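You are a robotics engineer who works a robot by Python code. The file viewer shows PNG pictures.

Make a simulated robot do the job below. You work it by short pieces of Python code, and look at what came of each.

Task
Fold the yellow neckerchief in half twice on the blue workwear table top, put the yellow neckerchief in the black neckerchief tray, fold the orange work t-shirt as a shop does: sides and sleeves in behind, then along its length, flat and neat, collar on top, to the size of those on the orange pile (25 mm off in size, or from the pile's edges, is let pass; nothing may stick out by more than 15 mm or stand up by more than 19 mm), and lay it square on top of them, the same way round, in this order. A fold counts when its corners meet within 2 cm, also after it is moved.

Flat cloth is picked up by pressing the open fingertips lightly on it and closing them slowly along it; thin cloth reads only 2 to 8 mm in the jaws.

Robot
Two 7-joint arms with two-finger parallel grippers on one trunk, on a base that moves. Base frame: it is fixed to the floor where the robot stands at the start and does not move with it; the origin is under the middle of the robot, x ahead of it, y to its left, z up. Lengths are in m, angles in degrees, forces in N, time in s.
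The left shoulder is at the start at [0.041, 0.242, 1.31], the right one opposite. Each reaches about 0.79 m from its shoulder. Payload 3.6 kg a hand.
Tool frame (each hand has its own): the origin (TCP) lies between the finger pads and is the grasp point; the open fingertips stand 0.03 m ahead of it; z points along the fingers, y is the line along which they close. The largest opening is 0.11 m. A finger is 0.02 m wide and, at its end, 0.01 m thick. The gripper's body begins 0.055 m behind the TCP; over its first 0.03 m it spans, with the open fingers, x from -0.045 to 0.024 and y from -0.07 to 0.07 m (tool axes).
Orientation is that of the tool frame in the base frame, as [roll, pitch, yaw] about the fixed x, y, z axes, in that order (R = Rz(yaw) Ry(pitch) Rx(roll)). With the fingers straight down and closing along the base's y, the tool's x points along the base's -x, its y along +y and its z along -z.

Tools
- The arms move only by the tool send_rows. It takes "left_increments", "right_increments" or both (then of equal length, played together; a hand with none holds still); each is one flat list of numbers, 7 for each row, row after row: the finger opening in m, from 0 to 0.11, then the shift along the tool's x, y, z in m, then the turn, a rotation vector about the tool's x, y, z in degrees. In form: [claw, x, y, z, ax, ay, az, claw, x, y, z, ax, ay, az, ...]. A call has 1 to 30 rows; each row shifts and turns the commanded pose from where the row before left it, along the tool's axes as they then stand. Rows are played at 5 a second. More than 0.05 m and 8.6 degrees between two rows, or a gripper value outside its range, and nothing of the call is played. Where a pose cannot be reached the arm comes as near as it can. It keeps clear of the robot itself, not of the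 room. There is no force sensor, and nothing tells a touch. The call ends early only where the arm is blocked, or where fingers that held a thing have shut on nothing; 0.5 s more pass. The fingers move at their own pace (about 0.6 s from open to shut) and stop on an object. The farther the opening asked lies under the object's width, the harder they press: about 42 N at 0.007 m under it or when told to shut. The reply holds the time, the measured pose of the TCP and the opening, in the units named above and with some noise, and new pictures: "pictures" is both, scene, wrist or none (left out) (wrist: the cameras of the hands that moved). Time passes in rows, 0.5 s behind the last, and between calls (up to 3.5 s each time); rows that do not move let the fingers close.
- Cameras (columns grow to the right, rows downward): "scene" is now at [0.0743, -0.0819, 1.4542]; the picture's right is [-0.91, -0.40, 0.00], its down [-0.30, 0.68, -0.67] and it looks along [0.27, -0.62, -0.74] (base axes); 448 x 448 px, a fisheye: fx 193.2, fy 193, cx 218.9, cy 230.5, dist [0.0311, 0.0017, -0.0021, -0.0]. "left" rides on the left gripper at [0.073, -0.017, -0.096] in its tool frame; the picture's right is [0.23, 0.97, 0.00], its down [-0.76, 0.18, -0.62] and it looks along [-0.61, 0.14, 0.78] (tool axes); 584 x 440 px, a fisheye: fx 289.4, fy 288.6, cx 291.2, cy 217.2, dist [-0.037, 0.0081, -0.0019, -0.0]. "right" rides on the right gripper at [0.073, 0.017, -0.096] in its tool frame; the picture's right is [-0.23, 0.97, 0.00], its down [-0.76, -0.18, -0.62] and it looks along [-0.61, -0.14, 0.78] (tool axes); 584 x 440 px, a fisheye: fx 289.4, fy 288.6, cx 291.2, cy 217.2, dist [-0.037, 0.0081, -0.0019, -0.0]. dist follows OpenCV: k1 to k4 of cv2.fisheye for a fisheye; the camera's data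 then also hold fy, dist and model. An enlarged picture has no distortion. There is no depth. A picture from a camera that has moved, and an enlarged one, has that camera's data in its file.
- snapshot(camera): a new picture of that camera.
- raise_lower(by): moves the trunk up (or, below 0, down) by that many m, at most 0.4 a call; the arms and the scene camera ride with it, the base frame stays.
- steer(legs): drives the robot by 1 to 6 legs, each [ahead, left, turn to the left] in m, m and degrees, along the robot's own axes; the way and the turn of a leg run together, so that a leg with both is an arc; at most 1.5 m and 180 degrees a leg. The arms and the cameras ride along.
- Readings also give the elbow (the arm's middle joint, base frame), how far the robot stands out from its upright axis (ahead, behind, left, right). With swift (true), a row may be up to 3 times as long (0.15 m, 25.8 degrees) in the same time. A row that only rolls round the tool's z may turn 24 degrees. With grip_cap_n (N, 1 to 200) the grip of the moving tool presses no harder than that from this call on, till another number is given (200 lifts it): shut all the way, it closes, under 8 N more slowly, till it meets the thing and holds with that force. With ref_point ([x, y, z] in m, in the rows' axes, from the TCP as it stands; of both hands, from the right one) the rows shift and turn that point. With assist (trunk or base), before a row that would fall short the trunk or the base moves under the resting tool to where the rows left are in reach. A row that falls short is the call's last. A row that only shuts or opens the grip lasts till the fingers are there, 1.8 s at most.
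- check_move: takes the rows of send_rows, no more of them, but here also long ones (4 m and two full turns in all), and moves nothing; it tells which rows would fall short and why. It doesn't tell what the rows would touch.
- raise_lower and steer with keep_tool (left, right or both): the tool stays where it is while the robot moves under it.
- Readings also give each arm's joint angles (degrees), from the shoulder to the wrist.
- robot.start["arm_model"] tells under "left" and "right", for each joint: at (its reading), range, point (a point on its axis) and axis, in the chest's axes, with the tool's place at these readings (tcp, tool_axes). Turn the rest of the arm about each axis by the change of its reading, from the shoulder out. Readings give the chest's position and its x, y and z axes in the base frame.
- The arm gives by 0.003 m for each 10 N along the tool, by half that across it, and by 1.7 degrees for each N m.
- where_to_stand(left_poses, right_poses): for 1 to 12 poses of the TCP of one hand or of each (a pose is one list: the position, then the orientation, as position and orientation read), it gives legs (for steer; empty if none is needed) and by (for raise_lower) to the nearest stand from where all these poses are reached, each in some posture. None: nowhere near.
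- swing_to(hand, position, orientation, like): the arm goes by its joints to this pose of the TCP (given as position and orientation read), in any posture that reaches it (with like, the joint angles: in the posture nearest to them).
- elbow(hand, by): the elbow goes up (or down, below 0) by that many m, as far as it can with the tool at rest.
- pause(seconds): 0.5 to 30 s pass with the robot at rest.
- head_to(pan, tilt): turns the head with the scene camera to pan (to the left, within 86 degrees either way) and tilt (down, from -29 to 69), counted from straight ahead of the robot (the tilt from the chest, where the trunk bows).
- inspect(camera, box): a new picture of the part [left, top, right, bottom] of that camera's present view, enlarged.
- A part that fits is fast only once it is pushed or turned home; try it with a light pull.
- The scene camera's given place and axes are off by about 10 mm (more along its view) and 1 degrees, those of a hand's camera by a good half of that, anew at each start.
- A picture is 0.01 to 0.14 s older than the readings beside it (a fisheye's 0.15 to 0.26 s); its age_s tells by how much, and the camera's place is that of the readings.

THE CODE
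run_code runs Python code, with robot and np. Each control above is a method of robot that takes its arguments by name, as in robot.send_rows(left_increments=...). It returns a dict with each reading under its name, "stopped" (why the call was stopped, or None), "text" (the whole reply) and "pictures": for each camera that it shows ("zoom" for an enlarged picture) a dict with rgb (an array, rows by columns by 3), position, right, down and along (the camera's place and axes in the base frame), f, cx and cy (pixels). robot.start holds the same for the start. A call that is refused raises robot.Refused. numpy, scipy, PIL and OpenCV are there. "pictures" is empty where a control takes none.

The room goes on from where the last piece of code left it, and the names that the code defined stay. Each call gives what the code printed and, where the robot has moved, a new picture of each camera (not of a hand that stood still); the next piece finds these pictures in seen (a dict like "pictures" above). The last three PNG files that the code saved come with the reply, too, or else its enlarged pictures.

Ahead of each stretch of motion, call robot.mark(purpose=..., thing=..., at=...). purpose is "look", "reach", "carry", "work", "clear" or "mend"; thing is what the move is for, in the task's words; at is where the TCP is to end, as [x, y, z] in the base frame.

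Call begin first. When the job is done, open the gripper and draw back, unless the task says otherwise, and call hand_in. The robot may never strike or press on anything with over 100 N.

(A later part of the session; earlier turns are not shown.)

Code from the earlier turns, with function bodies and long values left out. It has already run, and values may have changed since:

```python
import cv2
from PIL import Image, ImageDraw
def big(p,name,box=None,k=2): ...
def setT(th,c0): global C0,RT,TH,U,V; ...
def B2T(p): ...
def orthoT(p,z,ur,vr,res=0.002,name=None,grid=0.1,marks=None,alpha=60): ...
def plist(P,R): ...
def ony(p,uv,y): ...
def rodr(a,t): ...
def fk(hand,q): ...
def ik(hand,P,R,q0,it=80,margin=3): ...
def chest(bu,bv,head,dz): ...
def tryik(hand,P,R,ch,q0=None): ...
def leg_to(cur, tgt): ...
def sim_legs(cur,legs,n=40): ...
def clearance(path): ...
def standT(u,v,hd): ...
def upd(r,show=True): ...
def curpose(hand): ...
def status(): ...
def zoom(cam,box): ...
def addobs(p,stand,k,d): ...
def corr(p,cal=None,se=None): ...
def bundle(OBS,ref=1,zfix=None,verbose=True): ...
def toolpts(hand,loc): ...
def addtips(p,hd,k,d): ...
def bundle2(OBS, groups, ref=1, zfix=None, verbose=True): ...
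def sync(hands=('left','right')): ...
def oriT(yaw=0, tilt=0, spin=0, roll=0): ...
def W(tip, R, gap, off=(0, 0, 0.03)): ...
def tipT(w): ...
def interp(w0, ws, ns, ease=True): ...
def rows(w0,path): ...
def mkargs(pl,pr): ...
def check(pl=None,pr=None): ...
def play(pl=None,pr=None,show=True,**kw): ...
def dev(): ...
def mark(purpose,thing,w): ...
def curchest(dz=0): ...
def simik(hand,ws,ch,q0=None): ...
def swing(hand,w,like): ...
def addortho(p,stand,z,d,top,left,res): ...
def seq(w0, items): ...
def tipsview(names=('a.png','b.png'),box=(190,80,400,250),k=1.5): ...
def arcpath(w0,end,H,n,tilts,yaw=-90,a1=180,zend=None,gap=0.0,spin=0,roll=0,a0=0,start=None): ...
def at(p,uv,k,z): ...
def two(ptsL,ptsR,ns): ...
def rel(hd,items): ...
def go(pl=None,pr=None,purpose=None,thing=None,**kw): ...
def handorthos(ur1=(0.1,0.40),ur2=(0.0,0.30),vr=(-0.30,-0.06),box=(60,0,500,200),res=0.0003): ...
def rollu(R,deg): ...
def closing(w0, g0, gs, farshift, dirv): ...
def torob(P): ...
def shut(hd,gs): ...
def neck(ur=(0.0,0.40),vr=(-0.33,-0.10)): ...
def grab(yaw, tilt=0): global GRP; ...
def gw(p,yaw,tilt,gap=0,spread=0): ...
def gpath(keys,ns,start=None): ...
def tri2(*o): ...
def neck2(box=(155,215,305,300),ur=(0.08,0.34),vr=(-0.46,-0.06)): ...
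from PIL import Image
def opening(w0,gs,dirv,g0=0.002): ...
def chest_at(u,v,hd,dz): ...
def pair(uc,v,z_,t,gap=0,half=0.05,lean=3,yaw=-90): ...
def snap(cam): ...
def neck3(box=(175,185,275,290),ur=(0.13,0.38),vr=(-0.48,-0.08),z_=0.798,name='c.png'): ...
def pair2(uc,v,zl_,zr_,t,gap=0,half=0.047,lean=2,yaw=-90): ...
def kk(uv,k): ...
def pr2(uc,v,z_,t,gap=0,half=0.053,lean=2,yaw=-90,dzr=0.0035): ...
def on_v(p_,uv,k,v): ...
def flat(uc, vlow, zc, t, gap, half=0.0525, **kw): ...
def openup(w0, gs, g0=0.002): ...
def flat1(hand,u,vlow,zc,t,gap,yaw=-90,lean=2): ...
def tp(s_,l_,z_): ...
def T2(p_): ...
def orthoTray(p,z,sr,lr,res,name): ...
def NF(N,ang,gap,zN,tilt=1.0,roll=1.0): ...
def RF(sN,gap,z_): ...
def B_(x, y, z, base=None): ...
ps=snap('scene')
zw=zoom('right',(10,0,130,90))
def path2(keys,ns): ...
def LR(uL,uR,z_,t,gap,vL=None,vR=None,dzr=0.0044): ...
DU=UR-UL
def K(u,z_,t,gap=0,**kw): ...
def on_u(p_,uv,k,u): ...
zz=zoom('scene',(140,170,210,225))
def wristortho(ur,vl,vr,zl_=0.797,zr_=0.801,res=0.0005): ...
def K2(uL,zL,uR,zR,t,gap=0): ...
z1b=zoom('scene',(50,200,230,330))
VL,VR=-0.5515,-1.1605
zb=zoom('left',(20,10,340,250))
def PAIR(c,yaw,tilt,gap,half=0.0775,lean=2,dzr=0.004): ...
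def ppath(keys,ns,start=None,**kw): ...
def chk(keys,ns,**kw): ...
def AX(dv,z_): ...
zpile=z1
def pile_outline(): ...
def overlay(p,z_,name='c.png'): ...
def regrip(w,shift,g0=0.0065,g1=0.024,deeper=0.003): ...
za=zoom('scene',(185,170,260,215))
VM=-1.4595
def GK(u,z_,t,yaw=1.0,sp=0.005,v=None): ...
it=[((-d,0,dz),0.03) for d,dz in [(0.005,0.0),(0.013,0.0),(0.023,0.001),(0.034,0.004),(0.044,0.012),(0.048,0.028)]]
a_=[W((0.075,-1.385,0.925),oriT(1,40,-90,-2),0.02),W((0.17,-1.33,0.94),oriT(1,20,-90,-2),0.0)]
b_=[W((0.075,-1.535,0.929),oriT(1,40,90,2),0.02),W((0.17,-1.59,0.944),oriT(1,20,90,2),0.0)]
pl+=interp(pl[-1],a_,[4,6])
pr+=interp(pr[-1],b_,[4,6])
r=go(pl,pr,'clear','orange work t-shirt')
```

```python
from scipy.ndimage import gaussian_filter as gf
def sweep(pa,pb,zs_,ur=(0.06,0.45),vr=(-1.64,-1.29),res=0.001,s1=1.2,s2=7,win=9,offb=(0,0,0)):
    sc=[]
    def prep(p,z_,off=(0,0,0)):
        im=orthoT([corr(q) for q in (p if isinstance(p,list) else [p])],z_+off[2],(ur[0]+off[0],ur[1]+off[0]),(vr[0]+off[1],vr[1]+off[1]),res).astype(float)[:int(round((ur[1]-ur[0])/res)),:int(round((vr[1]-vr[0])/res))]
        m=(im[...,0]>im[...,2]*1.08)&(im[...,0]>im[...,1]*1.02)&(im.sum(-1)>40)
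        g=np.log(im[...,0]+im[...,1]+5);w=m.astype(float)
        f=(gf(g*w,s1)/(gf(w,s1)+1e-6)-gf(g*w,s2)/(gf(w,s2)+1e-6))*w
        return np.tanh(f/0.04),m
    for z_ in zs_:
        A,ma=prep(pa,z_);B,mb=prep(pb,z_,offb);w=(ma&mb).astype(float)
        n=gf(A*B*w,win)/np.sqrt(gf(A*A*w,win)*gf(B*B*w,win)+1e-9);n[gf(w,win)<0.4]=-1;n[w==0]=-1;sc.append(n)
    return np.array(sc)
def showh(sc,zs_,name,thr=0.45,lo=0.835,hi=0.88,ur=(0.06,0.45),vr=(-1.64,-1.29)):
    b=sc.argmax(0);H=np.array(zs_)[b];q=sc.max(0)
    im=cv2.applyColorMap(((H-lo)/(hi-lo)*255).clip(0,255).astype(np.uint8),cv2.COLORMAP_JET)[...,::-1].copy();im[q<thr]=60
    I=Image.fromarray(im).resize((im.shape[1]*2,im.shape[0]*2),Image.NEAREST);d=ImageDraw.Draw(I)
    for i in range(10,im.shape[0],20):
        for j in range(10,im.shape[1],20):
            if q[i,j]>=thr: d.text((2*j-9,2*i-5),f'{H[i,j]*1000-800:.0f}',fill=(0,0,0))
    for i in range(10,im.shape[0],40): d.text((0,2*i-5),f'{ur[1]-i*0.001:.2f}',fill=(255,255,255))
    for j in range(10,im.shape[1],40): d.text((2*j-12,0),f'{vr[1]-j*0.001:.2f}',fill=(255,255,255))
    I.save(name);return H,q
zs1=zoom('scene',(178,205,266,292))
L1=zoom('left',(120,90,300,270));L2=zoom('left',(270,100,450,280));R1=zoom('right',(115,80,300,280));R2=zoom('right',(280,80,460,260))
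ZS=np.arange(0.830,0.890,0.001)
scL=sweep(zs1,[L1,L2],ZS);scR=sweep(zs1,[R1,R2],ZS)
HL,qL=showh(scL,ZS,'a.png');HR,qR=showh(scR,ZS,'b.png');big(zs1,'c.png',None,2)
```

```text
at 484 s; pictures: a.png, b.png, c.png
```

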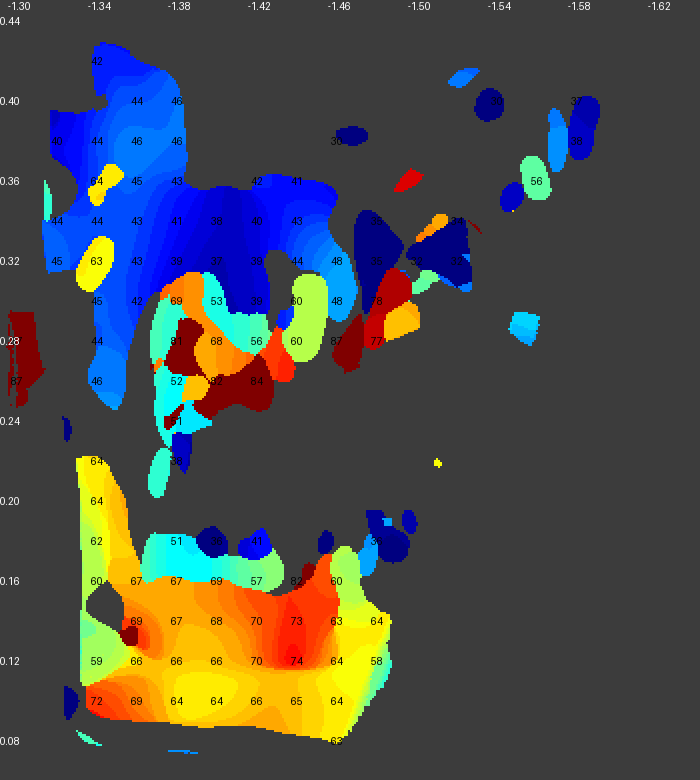

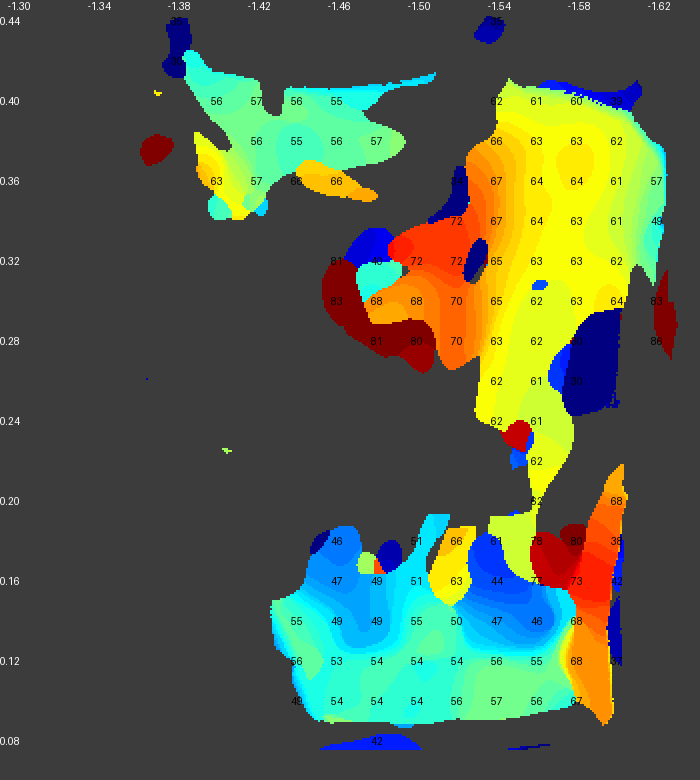

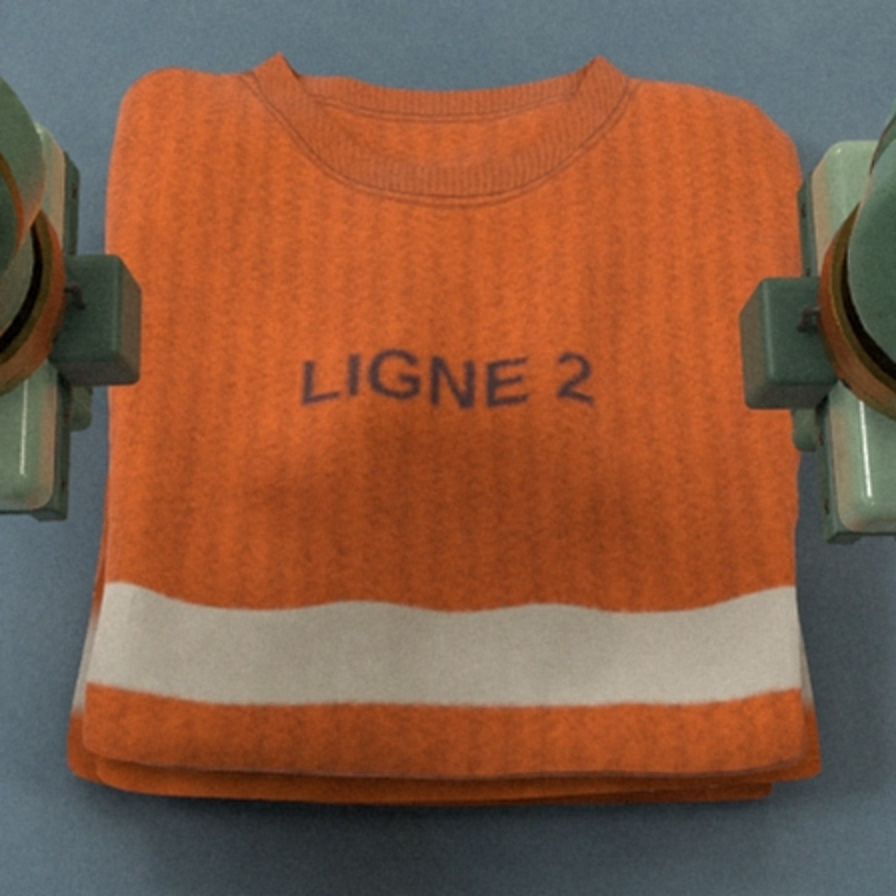

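```python
def bestoff(pa,pb,ur,vr,offs):
    out=[]
    for du in offs:
        sc=sweep(pa,pb,np.arange(0.84,0.885,0.0015),ur,vr,0.001,0.7,3.0,7,(du,0,0));out.append(np.mean(np.sort(sc.max(0).ravel())[-1500:]))
    return np.round(out,2)
zA=zoom('scene',(178,205,226,253));zB=zoom('scene',(218,205,266,253));zC=zoom('scene',(178,244,226,292));zD=zoom('scene',(218,244,266,292));SC=[zA,zB,zC,zD]
offs=np.arange(-0.012,0.0121,0.002)
print(offs.round(3))
print('L near',bestoff(SC,[L1,L2],(0.085,0.19),(-1.44,-1.34),offs));print('L far',bestoff(SC,[L1,L2],(0.27,0.40),(-1.44,-1.32),offs))
print('R near',bestoff(SC,[R1,R2],(0.085,0.19),(-1.585,-1.48),offs));print('R far',bestoff(SC,[R1,R2],(0.27,0.40),(-1.60,-1.50),offs))
zl=zoom('left',(125,65,245,145));big(zl,'a.png',None,1.5);zr=zoom('right',(335,65,455,145));big(zr,'b.png',None,1.5);big(zC,'c.png',None,2)
```

```text
[-0.012 -0.01  -0.008 -0.006 -0.004 -0.002  0.     0.002  0.004  0.006
  0.008  0.01   0.012]
L near [0.81 0.79 0.8  0.86 0.88 0.79 0.81 0.83 0.82 0.85 0.88 0.79 0.61]
L far [0.53 0.64 0.87 0.64 0.52 0.56 0.53 0.51 0.54 0.52 0.5  0.54 0.55]
R near [0.48 0.55 0.68 0.74 0.79 0.86 0.82 0.8  0.91 0.89 0.81 0.88 0.91]
R far [0.61 0.67 0.61 0.61 0.65 0.63 0.69 0.93 0.64 0.61 0.64 0.58 0.61]
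at 484 s; pictures: a.png, b.png, c.png
```

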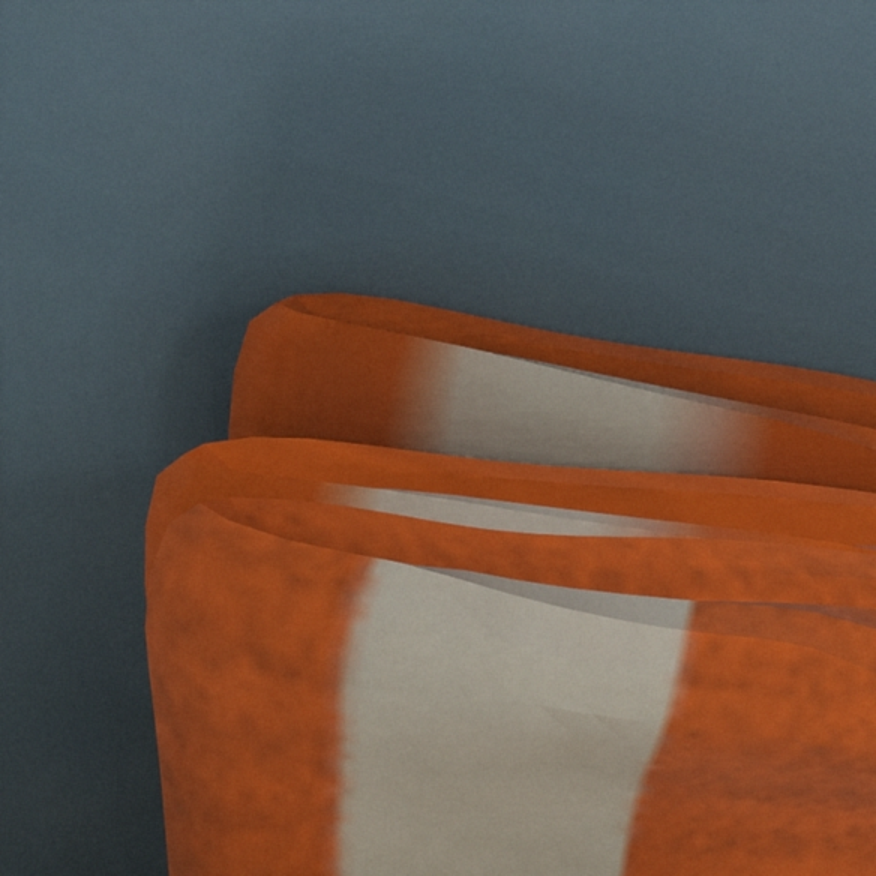

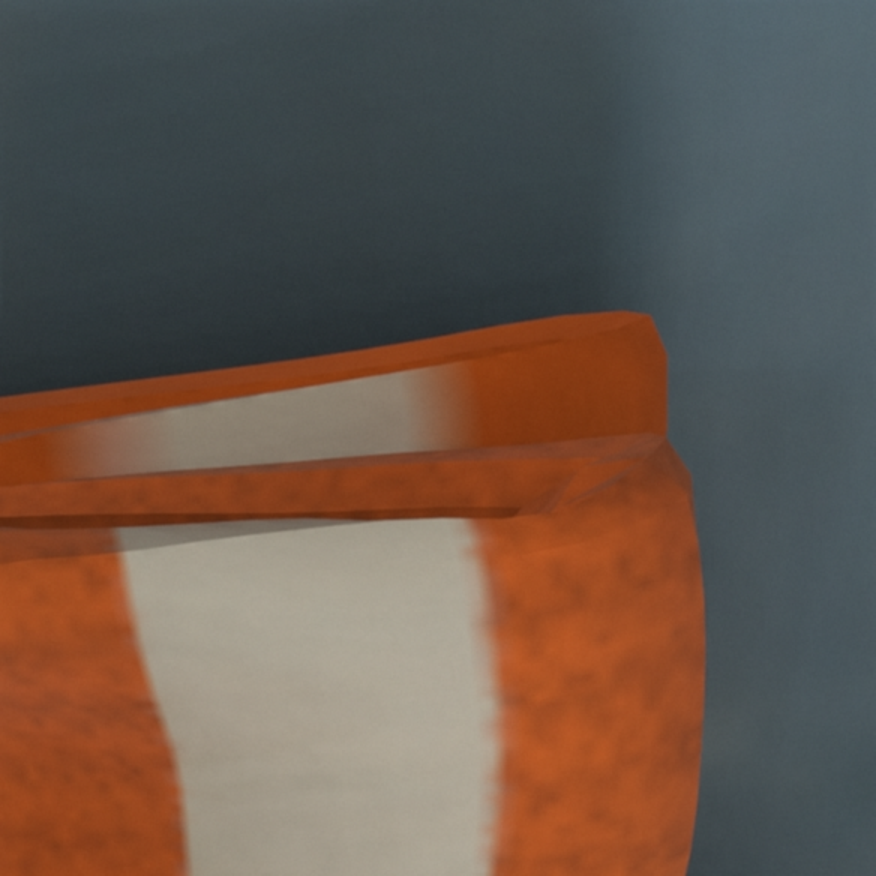

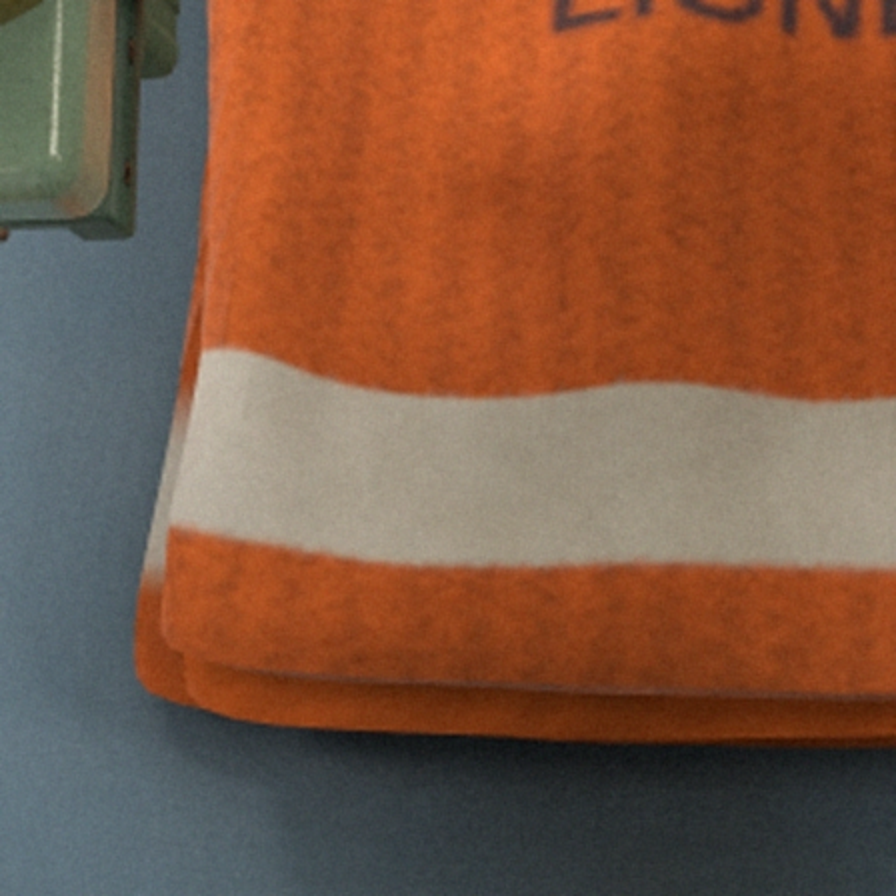

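```python
status()
z1=zoom('scene',(160,185,285,310))
overlay(z1,0.855)
big(z1,'a.png',None,1)
import inspect as _i
```

```text
t 483.7 base T [-0.2948 -1.4673] 0.8 chest z 1.3702
left tcp [ 0.1593 -1.3289  0.9682] tip [ 0.1696 -1.3297  0.94  ] z [ 0.34 -0.03 -0.94] y [0.94 0.02 0.34] gap 0.0 q [  76   31 -111   99   67  -70   15] elb [-0.   -1.08  1.28]
right tcp [ 0.159  -1.5909  0.9721] tip [ 0.1692 -1.5896  0.9439] z [ 0.34  0.04 -0.94] y [-0.94 -0.02 -0.34] gap 0.0 q [  18    8  -28  100   44 -112  -25] elb [-0.15 -1.74  1.08]
at 484 s; pictures: c.png, a.png
```

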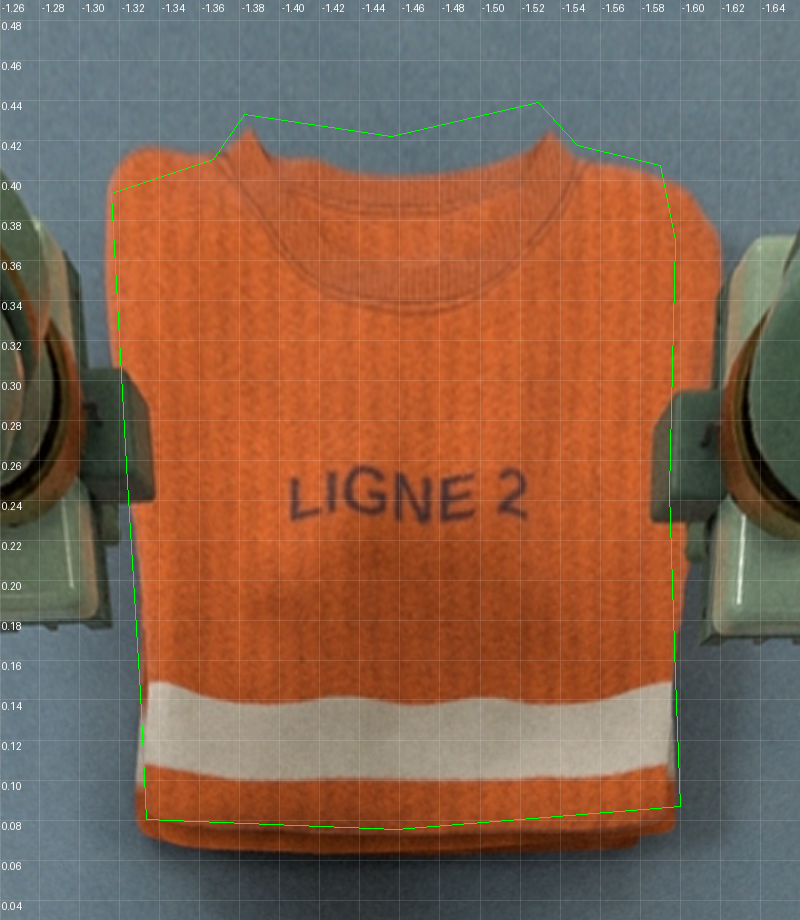

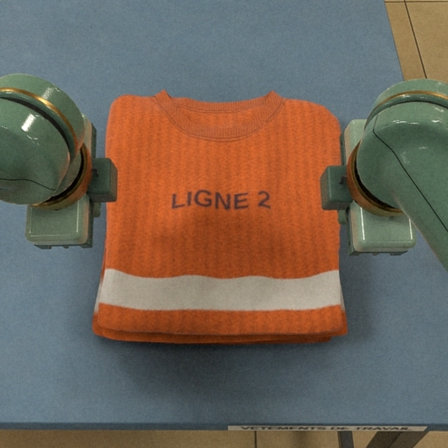

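```python
import os,glob
print([(f,int(os.path.getmtime(f))%100000) for f in sorted(glob.glob('*.png'),key=os.path.getmtime)])
def isp(x): return isinstance(x,dict) and 'rgb' in x
out=[]
for k_,v_ in list(globals().items()):
    if isp(v_): out.append((k_,v_.get('cam'),np.round(B2T(np.array(v_['position'])),2).tolist(),v_['rgb'].shape[:2]))
    elif isinstance(v_,(list,tuple)) and len(v_) and isp(v_[0]): out.append((k_,'list',len(v_),np.round(B2T(np.array(v_[0]['position'])),2).tolist()))
    elif isinstance(v_,dict) and len(v_) and any(isp(x) for x in v_.values()): out.append((k_,'dict',list(v_.keys())))
for o in out: print(o)
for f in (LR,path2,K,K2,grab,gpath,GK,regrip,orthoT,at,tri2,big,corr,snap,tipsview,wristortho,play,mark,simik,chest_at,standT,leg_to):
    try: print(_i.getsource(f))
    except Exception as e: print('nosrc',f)
```

```text
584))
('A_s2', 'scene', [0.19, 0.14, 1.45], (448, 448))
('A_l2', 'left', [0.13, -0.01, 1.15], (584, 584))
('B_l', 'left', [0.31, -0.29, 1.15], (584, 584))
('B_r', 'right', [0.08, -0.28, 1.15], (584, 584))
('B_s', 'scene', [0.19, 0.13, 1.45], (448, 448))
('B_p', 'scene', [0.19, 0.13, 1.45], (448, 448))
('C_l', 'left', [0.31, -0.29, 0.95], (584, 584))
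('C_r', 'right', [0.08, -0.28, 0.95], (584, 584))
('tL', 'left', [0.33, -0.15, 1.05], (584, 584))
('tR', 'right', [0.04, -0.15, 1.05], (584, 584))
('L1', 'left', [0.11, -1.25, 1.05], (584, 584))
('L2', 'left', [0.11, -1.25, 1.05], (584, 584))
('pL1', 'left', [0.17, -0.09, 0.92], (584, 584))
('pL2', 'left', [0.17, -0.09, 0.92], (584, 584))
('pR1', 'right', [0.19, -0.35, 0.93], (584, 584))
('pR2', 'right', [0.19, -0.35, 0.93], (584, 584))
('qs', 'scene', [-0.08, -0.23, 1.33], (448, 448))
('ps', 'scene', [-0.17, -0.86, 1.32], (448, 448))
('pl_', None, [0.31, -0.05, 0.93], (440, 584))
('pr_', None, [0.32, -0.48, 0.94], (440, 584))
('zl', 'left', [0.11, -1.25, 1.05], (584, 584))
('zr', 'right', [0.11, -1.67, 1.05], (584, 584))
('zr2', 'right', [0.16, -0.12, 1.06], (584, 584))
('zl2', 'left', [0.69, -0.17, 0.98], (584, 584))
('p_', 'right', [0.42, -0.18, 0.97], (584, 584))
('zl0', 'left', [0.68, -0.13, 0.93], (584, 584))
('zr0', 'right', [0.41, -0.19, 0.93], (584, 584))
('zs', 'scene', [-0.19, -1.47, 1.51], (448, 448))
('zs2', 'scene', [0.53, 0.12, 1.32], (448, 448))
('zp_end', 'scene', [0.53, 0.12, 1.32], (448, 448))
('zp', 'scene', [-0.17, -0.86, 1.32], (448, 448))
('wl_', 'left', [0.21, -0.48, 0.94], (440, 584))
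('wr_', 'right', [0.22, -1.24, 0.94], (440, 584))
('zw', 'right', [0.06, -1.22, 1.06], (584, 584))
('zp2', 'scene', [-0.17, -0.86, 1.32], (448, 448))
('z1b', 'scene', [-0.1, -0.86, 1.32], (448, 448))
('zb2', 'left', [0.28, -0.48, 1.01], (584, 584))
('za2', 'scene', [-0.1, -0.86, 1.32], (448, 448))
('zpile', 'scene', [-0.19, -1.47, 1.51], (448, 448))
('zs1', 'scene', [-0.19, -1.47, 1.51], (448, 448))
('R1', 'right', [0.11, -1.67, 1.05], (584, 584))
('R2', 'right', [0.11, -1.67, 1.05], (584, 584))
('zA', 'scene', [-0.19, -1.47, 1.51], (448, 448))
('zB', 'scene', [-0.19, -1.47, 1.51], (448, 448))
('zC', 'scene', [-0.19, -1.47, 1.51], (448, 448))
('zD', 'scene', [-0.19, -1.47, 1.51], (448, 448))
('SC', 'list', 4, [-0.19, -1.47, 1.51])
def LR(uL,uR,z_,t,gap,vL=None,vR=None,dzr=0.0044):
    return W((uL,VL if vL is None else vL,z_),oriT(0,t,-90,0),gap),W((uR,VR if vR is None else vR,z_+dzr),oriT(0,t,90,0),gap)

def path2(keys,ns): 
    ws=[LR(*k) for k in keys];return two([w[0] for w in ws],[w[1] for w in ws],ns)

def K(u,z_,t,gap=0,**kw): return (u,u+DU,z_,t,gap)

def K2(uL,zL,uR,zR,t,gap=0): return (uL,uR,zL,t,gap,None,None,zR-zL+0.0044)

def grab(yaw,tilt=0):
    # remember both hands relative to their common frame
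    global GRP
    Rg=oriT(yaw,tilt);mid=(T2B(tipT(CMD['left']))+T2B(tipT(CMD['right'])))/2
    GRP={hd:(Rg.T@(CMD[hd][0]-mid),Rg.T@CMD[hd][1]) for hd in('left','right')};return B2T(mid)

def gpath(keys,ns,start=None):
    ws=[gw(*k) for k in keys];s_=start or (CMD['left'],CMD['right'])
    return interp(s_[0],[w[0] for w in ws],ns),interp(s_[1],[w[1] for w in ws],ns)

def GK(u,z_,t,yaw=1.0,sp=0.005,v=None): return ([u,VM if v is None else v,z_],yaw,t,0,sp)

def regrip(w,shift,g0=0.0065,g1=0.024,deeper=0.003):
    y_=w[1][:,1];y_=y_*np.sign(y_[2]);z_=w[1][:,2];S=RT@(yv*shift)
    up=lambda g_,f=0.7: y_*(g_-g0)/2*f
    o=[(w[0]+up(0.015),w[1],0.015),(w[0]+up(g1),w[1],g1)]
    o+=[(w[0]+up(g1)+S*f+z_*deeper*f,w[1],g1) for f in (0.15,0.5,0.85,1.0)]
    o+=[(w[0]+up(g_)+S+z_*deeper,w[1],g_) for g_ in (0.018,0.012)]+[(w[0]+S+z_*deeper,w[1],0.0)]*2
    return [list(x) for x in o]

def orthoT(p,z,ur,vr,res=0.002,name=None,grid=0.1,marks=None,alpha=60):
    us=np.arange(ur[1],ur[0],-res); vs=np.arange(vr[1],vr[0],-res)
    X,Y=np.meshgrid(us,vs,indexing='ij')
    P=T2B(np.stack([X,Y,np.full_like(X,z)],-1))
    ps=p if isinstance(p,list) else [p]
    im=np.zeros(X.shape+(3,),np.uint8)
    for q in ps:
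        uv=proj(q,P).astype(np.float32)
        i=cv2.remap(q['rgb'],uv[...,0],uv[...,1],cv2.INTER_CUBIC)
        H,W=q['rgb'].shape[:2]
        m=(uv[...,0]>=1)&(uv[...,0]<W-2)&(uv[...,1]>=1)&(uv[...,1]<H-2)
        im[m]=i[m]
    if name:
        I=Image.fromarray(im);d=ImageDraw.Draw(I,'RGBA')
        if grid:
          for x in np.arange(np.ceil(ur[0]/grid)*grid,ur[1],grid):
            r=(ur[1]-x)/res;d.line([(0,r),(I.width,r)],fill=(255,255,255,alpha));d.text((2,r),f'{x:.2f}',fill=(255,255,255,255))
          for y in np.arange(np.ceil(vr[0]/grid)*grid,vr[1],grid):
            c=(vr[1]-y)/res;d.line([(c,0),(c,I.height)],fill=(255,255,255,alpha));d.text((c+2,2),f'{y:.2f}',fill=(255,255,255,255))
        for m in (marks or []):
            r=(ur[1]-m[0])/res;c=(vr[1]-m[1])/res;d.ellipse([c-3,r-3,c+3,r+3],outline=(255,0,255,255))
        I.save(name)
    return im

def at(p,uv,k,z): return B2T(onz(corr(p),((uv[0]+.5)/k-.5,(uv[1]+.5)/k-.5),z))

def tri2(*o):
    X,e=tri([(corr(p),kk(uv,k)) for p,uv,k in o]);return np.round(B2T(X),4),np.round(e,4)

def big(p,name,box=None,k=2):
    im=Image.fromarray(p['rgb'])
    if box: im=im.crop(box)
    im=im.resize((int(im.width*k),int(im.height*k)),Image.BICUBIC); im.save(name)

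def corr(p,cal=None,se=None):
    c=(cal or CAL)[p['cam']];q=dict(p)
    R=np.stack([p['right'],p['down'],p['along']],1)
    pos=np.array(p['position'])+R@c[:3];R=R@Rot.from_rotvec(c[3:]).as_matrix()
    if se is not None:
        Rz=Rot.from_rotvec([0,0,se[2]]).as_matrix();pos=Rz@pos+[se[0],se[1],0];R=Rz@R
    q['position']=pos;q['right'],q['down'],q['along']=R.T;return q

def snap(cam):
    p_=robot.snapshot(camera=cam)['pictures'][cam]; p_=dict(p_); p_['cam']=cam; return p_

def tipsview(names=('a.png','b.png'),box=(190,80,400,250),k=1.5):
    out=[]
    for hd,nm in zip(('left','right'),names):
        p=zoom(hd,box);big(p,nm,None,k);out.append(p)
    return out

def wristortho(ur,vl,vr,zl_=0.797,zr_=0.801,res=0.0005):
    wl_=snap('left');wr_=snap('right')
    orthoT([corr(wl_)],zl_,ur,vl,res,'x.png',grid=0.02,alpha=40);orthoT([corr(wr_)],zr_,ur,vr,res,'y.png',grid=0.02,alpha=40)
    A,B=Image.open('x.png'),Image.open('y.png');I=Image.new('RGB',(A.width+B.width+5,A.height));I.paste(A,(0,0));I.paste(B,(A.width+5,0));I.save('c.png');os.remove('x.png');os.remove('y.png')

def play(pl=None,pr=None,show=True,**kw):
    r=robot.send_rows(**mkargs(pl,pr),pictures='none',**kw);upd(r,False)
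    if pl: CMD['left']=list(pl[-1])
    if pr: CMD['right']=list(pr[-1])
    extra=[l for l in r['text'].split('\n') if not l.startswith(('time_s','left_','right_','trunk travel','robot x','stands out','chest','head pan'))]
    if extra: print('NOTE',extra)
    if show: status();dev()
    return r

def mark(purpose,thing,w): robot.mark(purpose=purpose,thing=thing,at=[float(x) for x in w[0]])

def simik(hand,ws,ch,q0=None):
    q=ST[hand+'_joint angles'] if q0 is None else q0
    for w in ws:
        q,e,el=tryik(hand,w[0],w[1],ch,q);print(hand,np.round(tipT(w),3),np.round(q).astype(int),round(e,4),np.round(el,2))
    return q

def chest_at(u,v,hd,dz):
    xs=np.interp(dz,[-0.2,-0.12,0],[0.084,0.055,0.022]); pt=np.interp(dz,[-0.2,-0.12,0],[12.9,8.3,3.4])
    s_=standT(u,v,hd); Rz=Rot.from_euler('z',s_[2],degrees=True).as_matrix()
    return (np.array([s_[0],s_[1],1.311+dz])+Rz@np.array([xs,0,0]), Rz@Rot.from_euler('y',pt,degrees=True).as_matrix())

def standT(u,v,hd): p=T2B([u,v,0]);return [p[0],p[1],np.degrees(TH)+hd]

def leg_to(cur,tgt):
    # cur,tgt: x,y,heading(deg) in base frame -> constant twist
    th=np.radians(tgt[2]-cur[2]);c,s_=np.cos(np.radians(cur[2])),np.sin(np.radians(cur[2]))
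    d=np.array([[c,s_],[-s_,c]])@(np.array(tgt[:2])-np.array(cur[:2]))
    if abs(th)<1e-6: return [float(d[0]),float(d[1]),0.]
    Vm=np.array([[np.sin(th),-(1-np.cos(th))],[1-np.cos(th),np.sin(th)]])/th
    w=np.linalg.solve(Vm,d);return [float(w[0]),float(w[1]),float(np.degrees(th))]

at 484 s; pictures: none, as the robot has not moved
```

```python
items=[(k_,v_) for k_,v_ in list(globals().items()) if isp(v_) and B2T(np.array(v_['position']))[1]<-0.4]
print([(k_,np.round(B2T(np.array(v_['position'])),2).tolist()) for k_,v_ in items])
n=len(items);cols=6;rows=(n+cols-1)//cols
I=Image.new('RGB',(cols*260,rows*260))
for i,(k_,v_) in enumerate(items):
    im=Image.fromarray(v_['rgb']).resize((256,256));d=ImageDraw.Draw(im);d.text((3,3),k_,fill=(255,255,0));I.paste(im,((i%cols)*260,(i//cols)*260))
I.save('a.png')
print([f for f in sorted(glob.glob('*.png'),key=os.path.getmtime)])
```

```text
[('z1', [-0.19, -1.47, 1.51]), ('z2', [-0.17, -0.86, 1.32]), ('zz', [-0.17, -0.86, 1.32]), ('za', [-0.19, -1.47, 1.51]), ('zb', [0.28, -0.48, 1.01]), ('zc', [-0.1, -0.86, 1.32]), ('L1', [0.11, -1.25, 1.05]), ('L2', [0.11, -1.25, 1.05]), ('ps', [-0.17, -0.86, 1.32]), ('pr_', [0.32, -0.48, 0.94]), ('zl', [0.11, -1.25, 1.05]), ('zr', [0.11, -1.67, 1.05]), ('zs', [-0.19, -1.47, 1.51]), ('zp', [-0.17, -0.86, 1.32]), ('wl_', [0.21, -0.48, 0.94]), ('wr_', [0.22, -1.24, 0.94]), ('zw', [0.06, -1.22, 1.06]), ('zp2', [-0.17, -0.86, 1.32]), ('z1b', [-0.1, -0.86, 1.32]), ('zb2', [0.28, -0.48, 1.01]), ('za2', [-0.1, -0.86, 1.32]), ('zpile', [-0.19, -1.47, 1.51]), ('zs1', [-0.19, -1.47, 1.51]), ('R1', [0.11, -1.67, 1.05]), ('R2', [0.11, -1.67, 1.05]), ('zA', [-0.19, -1.47, 1.51]), ('zB', [-0.19, -1.47, 1.51]), ('zC', [-0.19, -1.47, 1.51]), ('zD', [-0.19, -1.47, 1.51])]
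['b.png', 'c.png', 'a.png']
at 484 s; pictures: a.png
```

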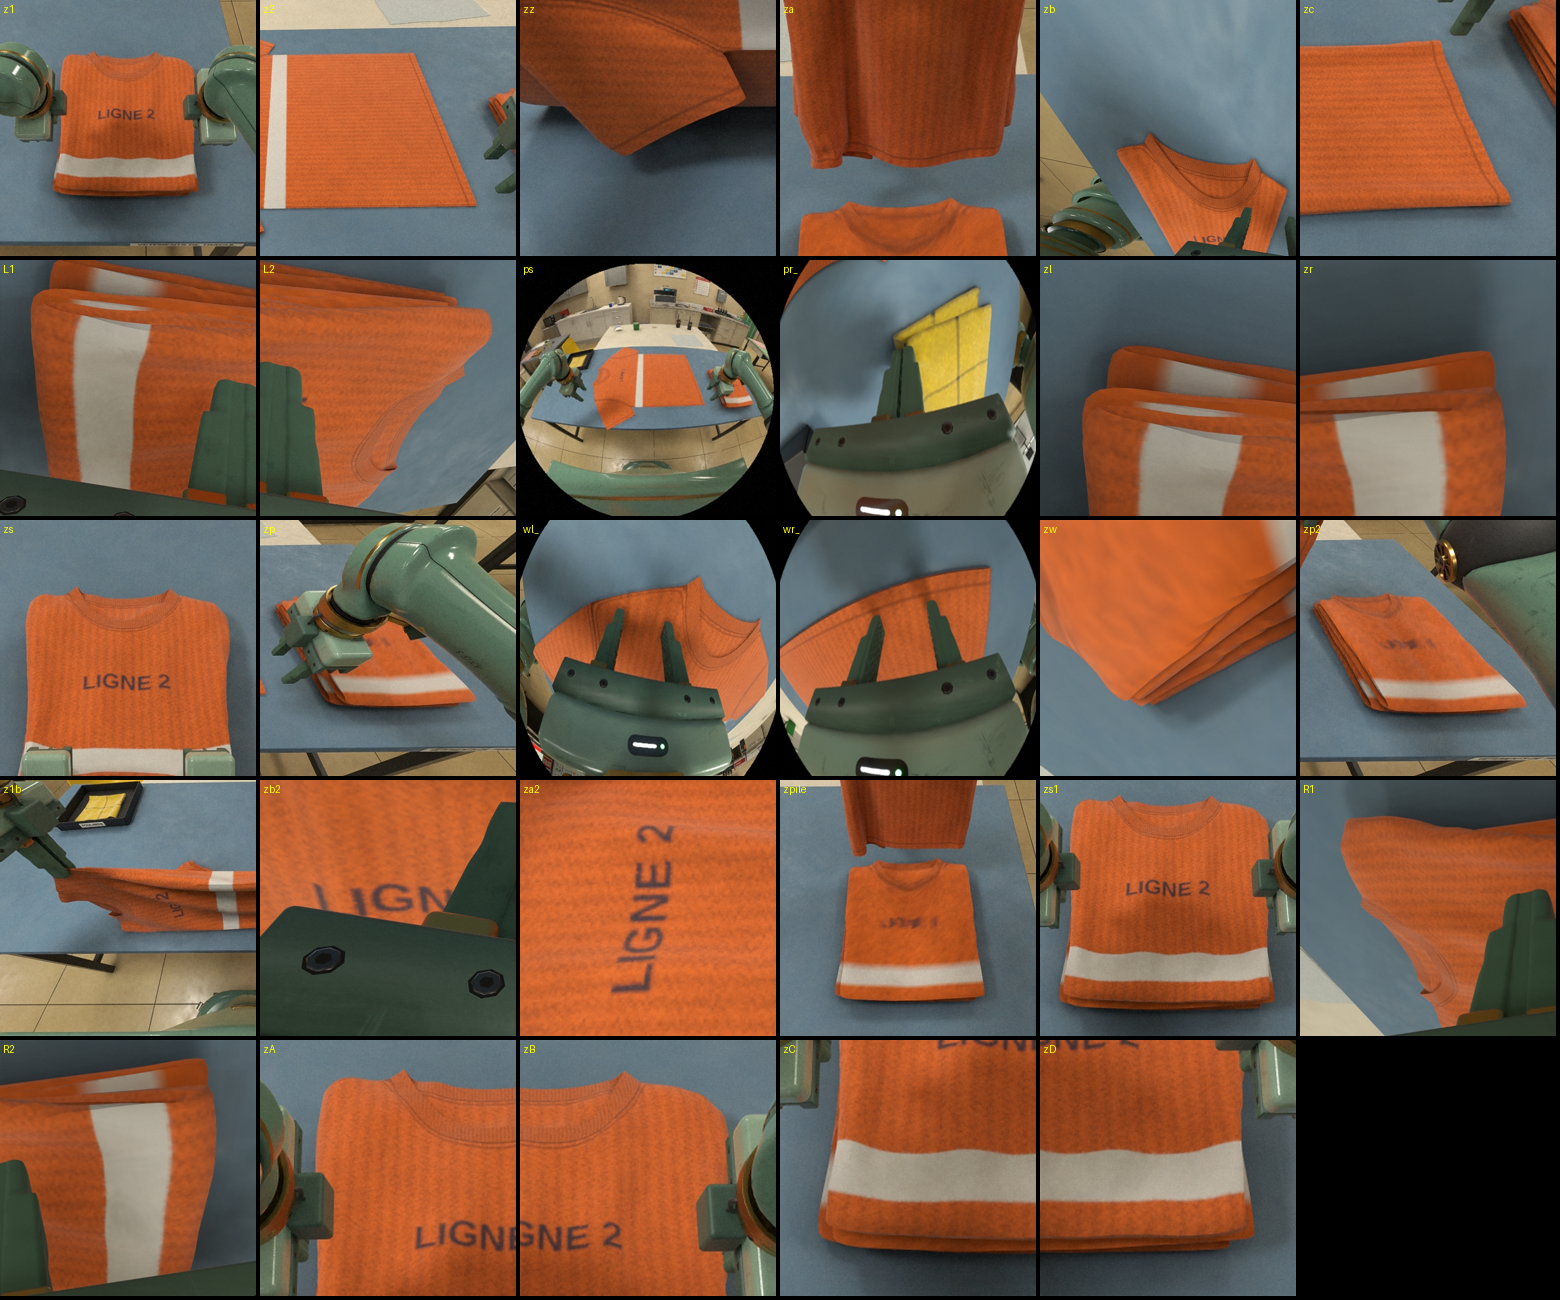

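```python
orthoT([corr(ps)],0.80,(-0.12,0.80),(-1.40,-0.35),0.0012,'a.png',grid=0.1)
I=Image.new('RGB',(1500,1000))
for i,p_ in enumerate((za,z1b,zb,zw,zz,zpile)): I.paste(Image.fromarray(p_['rgb']).resize((500,500)),((i%3)*500,(i//3)*500))
I.save('b.png')
I=Image.new('RGB',(1168,1168))
for i,p_ in enumerate((L1,L2,R1,R2)): I.paste(Image.fromarray(p_['rgb']),((i%2)*584,(i//2)*584))
I.save('c.png')
print(VL,VR,DU)
```

```text
-0.5515 -1.1605 0.018699999999999994
at 484 s; pictures: a.png, b.png, c.png
```

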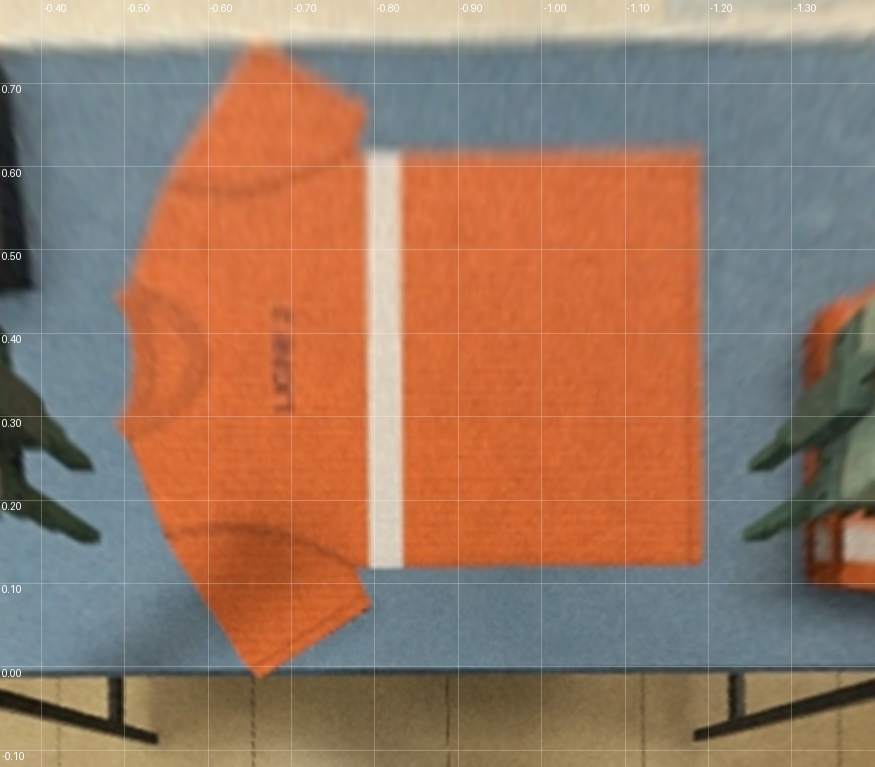

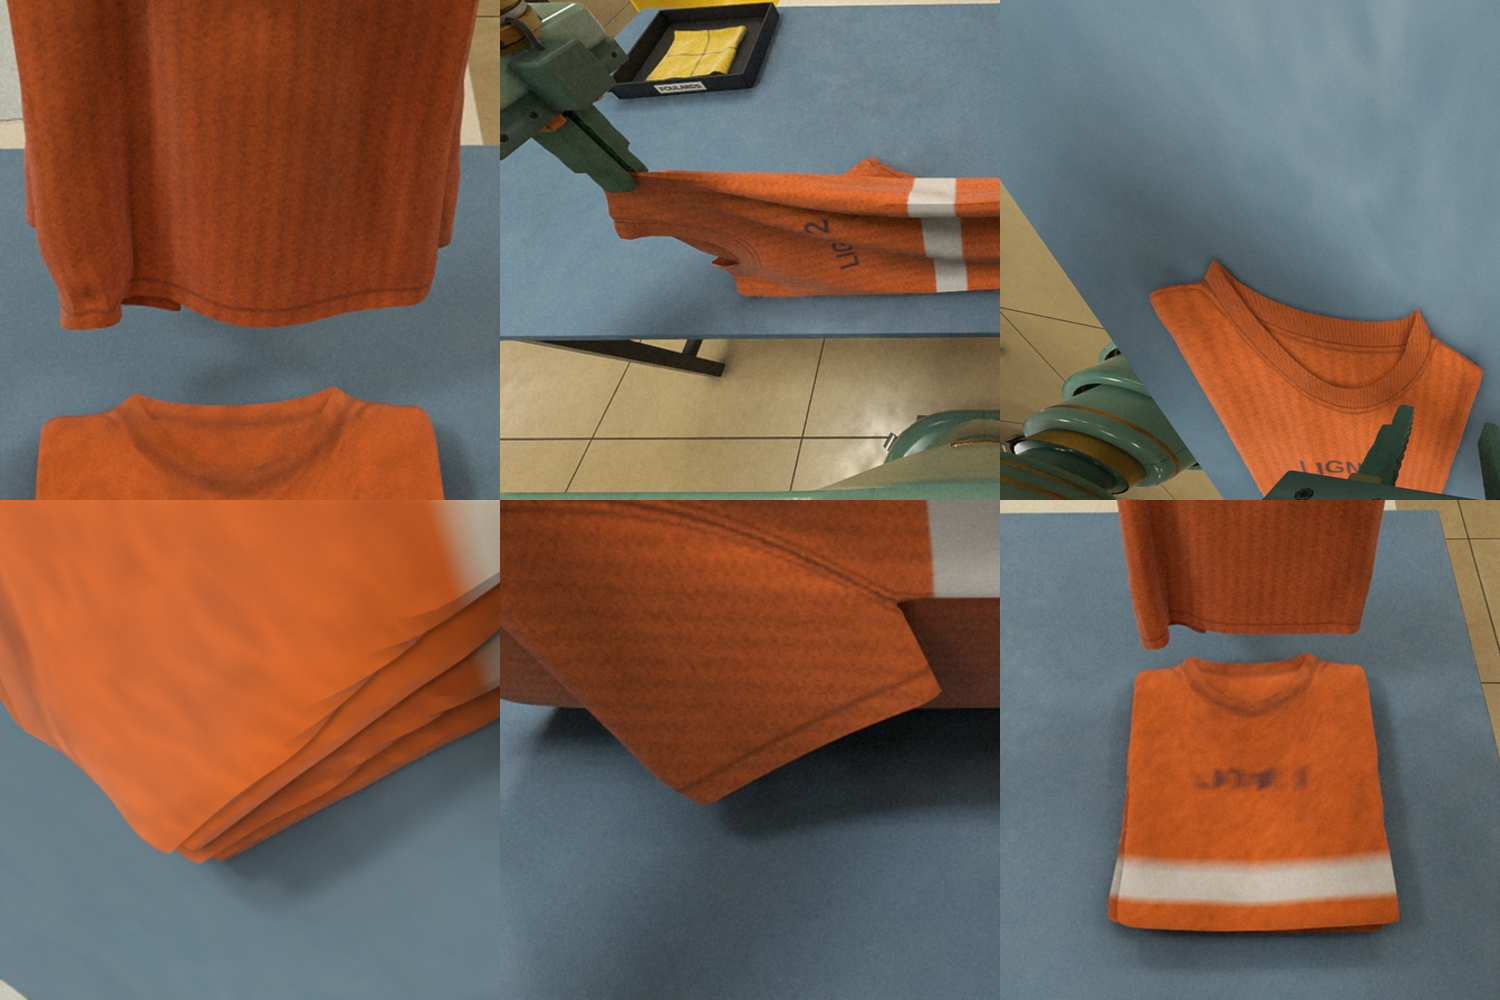

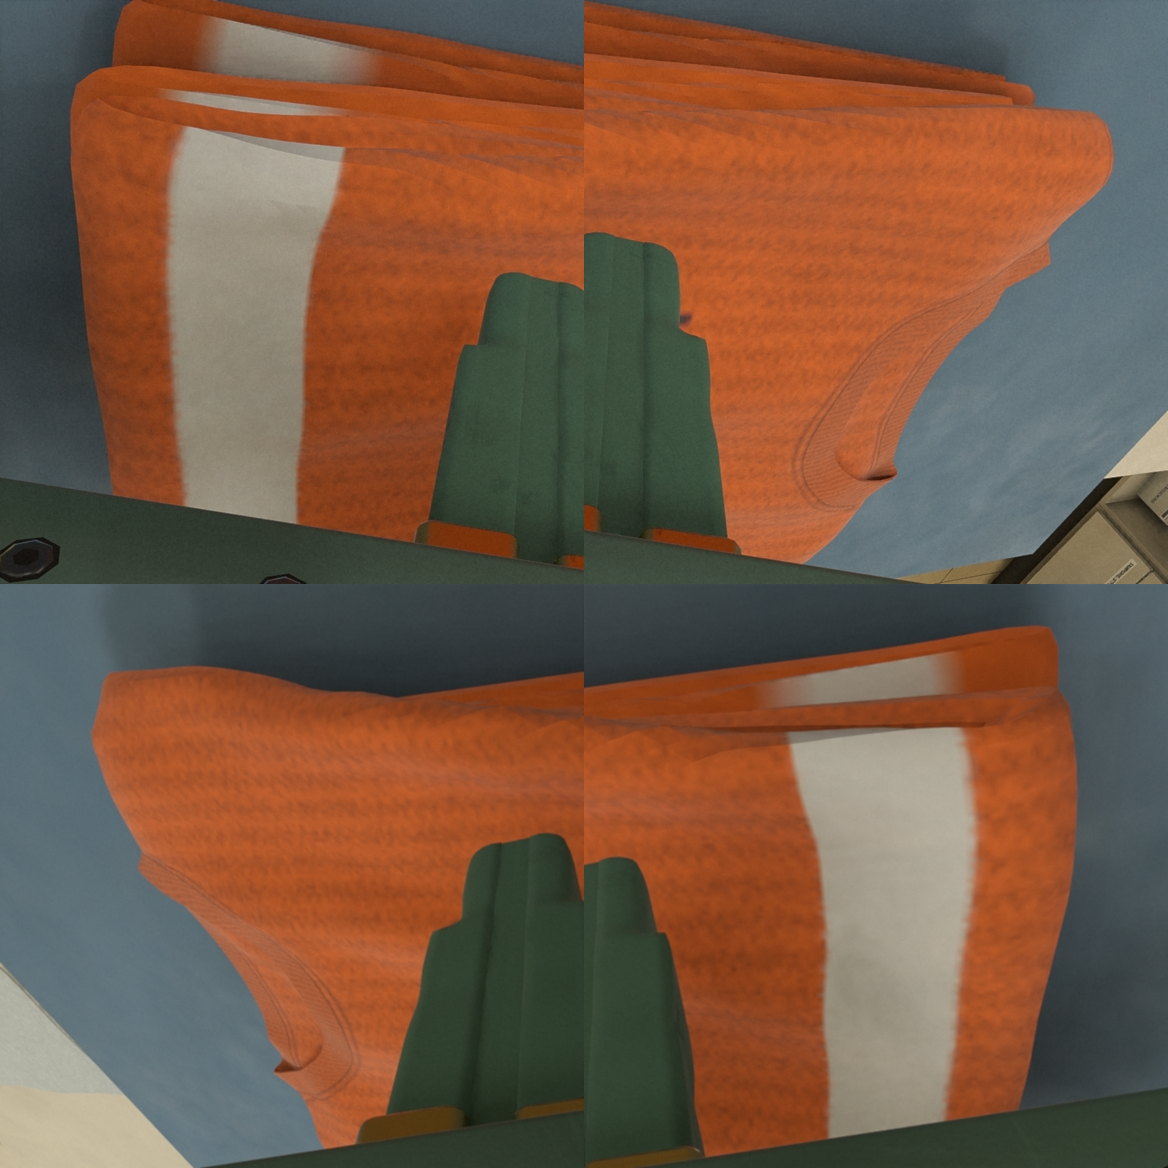

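```python
zs_=np.arange(0.835,0.886,0.002)
out=[]
for nm,pb,off in (('Lf',L2,(-0.008,0,0)),('Ln',L1,(-0.004,0,0)),('Rf',R1,(0.002,0,0)),('Rn',R2,(0.004,0,0))):
    out.append(sweep(SC,pb,zs_,s1=0.7,s2=3,win=7,offb=off))
scL=np.maximum(out[0],out[1]);scR=np.maximum(out[2],out[3])
HL,qL=showh(scL,zs_,'a.png',thr=0.35);HR,qR=showh(scR,zs_,'b.png',thr=0.35)
```

```text
at 484 s; pictures: a.png, b.png
```

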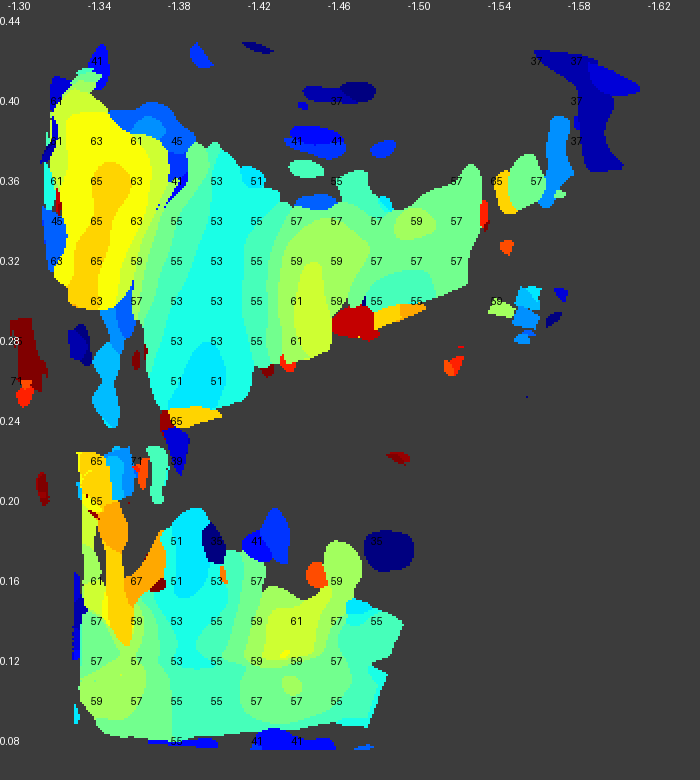

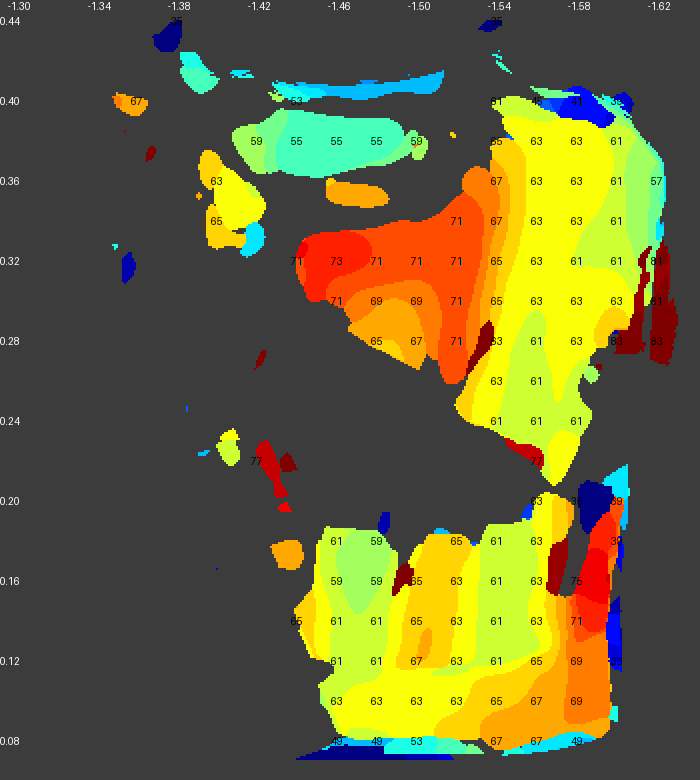

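```python
RF0=snap('right');LF0=snap('left')
tgt=W((0.345,-1.585,0.90),oriT(1,0,90,10),0.05)
print(np.round(tgt[1][:,2]@RT,2))
robot.mark(purpose='reach',thing='right shoulder of the orange work t-shirt',at=[float(x) for x in tgt[0]])
r=robot.raise_lower(by=-0.18,keep_tool='both');upd(r);sync();print(r['stopped']);status()
```

```text
[-0.    0.17 -0.98]
t 485.9 base T [-0.2948 -1.4673] 0.8 chest z 1.264
left tcp [ 0.1586 -1.3286  0.9693] tip [ 0.169  -1.3294  0.9412] z [ 0.35 -0.03 -0.94] y [0.94 0.02 0.35] gap 0.0 q [  91   36 -108  115   81  -82   21] elb [ 0.02 -1.06  1.24]
right tcp [ 0.1587 -1.591   0.9727] tip [ 0.1689 -1.5896  0.9445] z [ 0.34  0.04 -0.94] y [-0.94 -0.02 -0.34] gap 0.0 q [  22   -5  -17  116   58 -150  -13] elb [-0.12 -1.67  0.98]
None
t 485.9 base T [-0.2948 -1.4673] 0.8 chest z 1.264
left tcp [ 0.1586 -1.3286  0.9693] tip [ 0.169  -1.3294  0.9412] z [ 0.35 -0.03 -0.94] y [0.94 0.02 0.35] gap 0.0 q [  91   36 -108  115   81  -82   21] elb [ 0.02 -1.06  1.24]
right tcp [ 0.1587 -1.591   0.9727] tip [ 0.1689 -1.5896  0.9445] z [ 0.34  0.04 -0.94] y [-0.94 -0.02 -0.34] gap 0.0 q [  22   -5  -17  116   58 -150  -13] elb [-0.12 -1.67  0.98]
at 486 s; pictures: scene
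```

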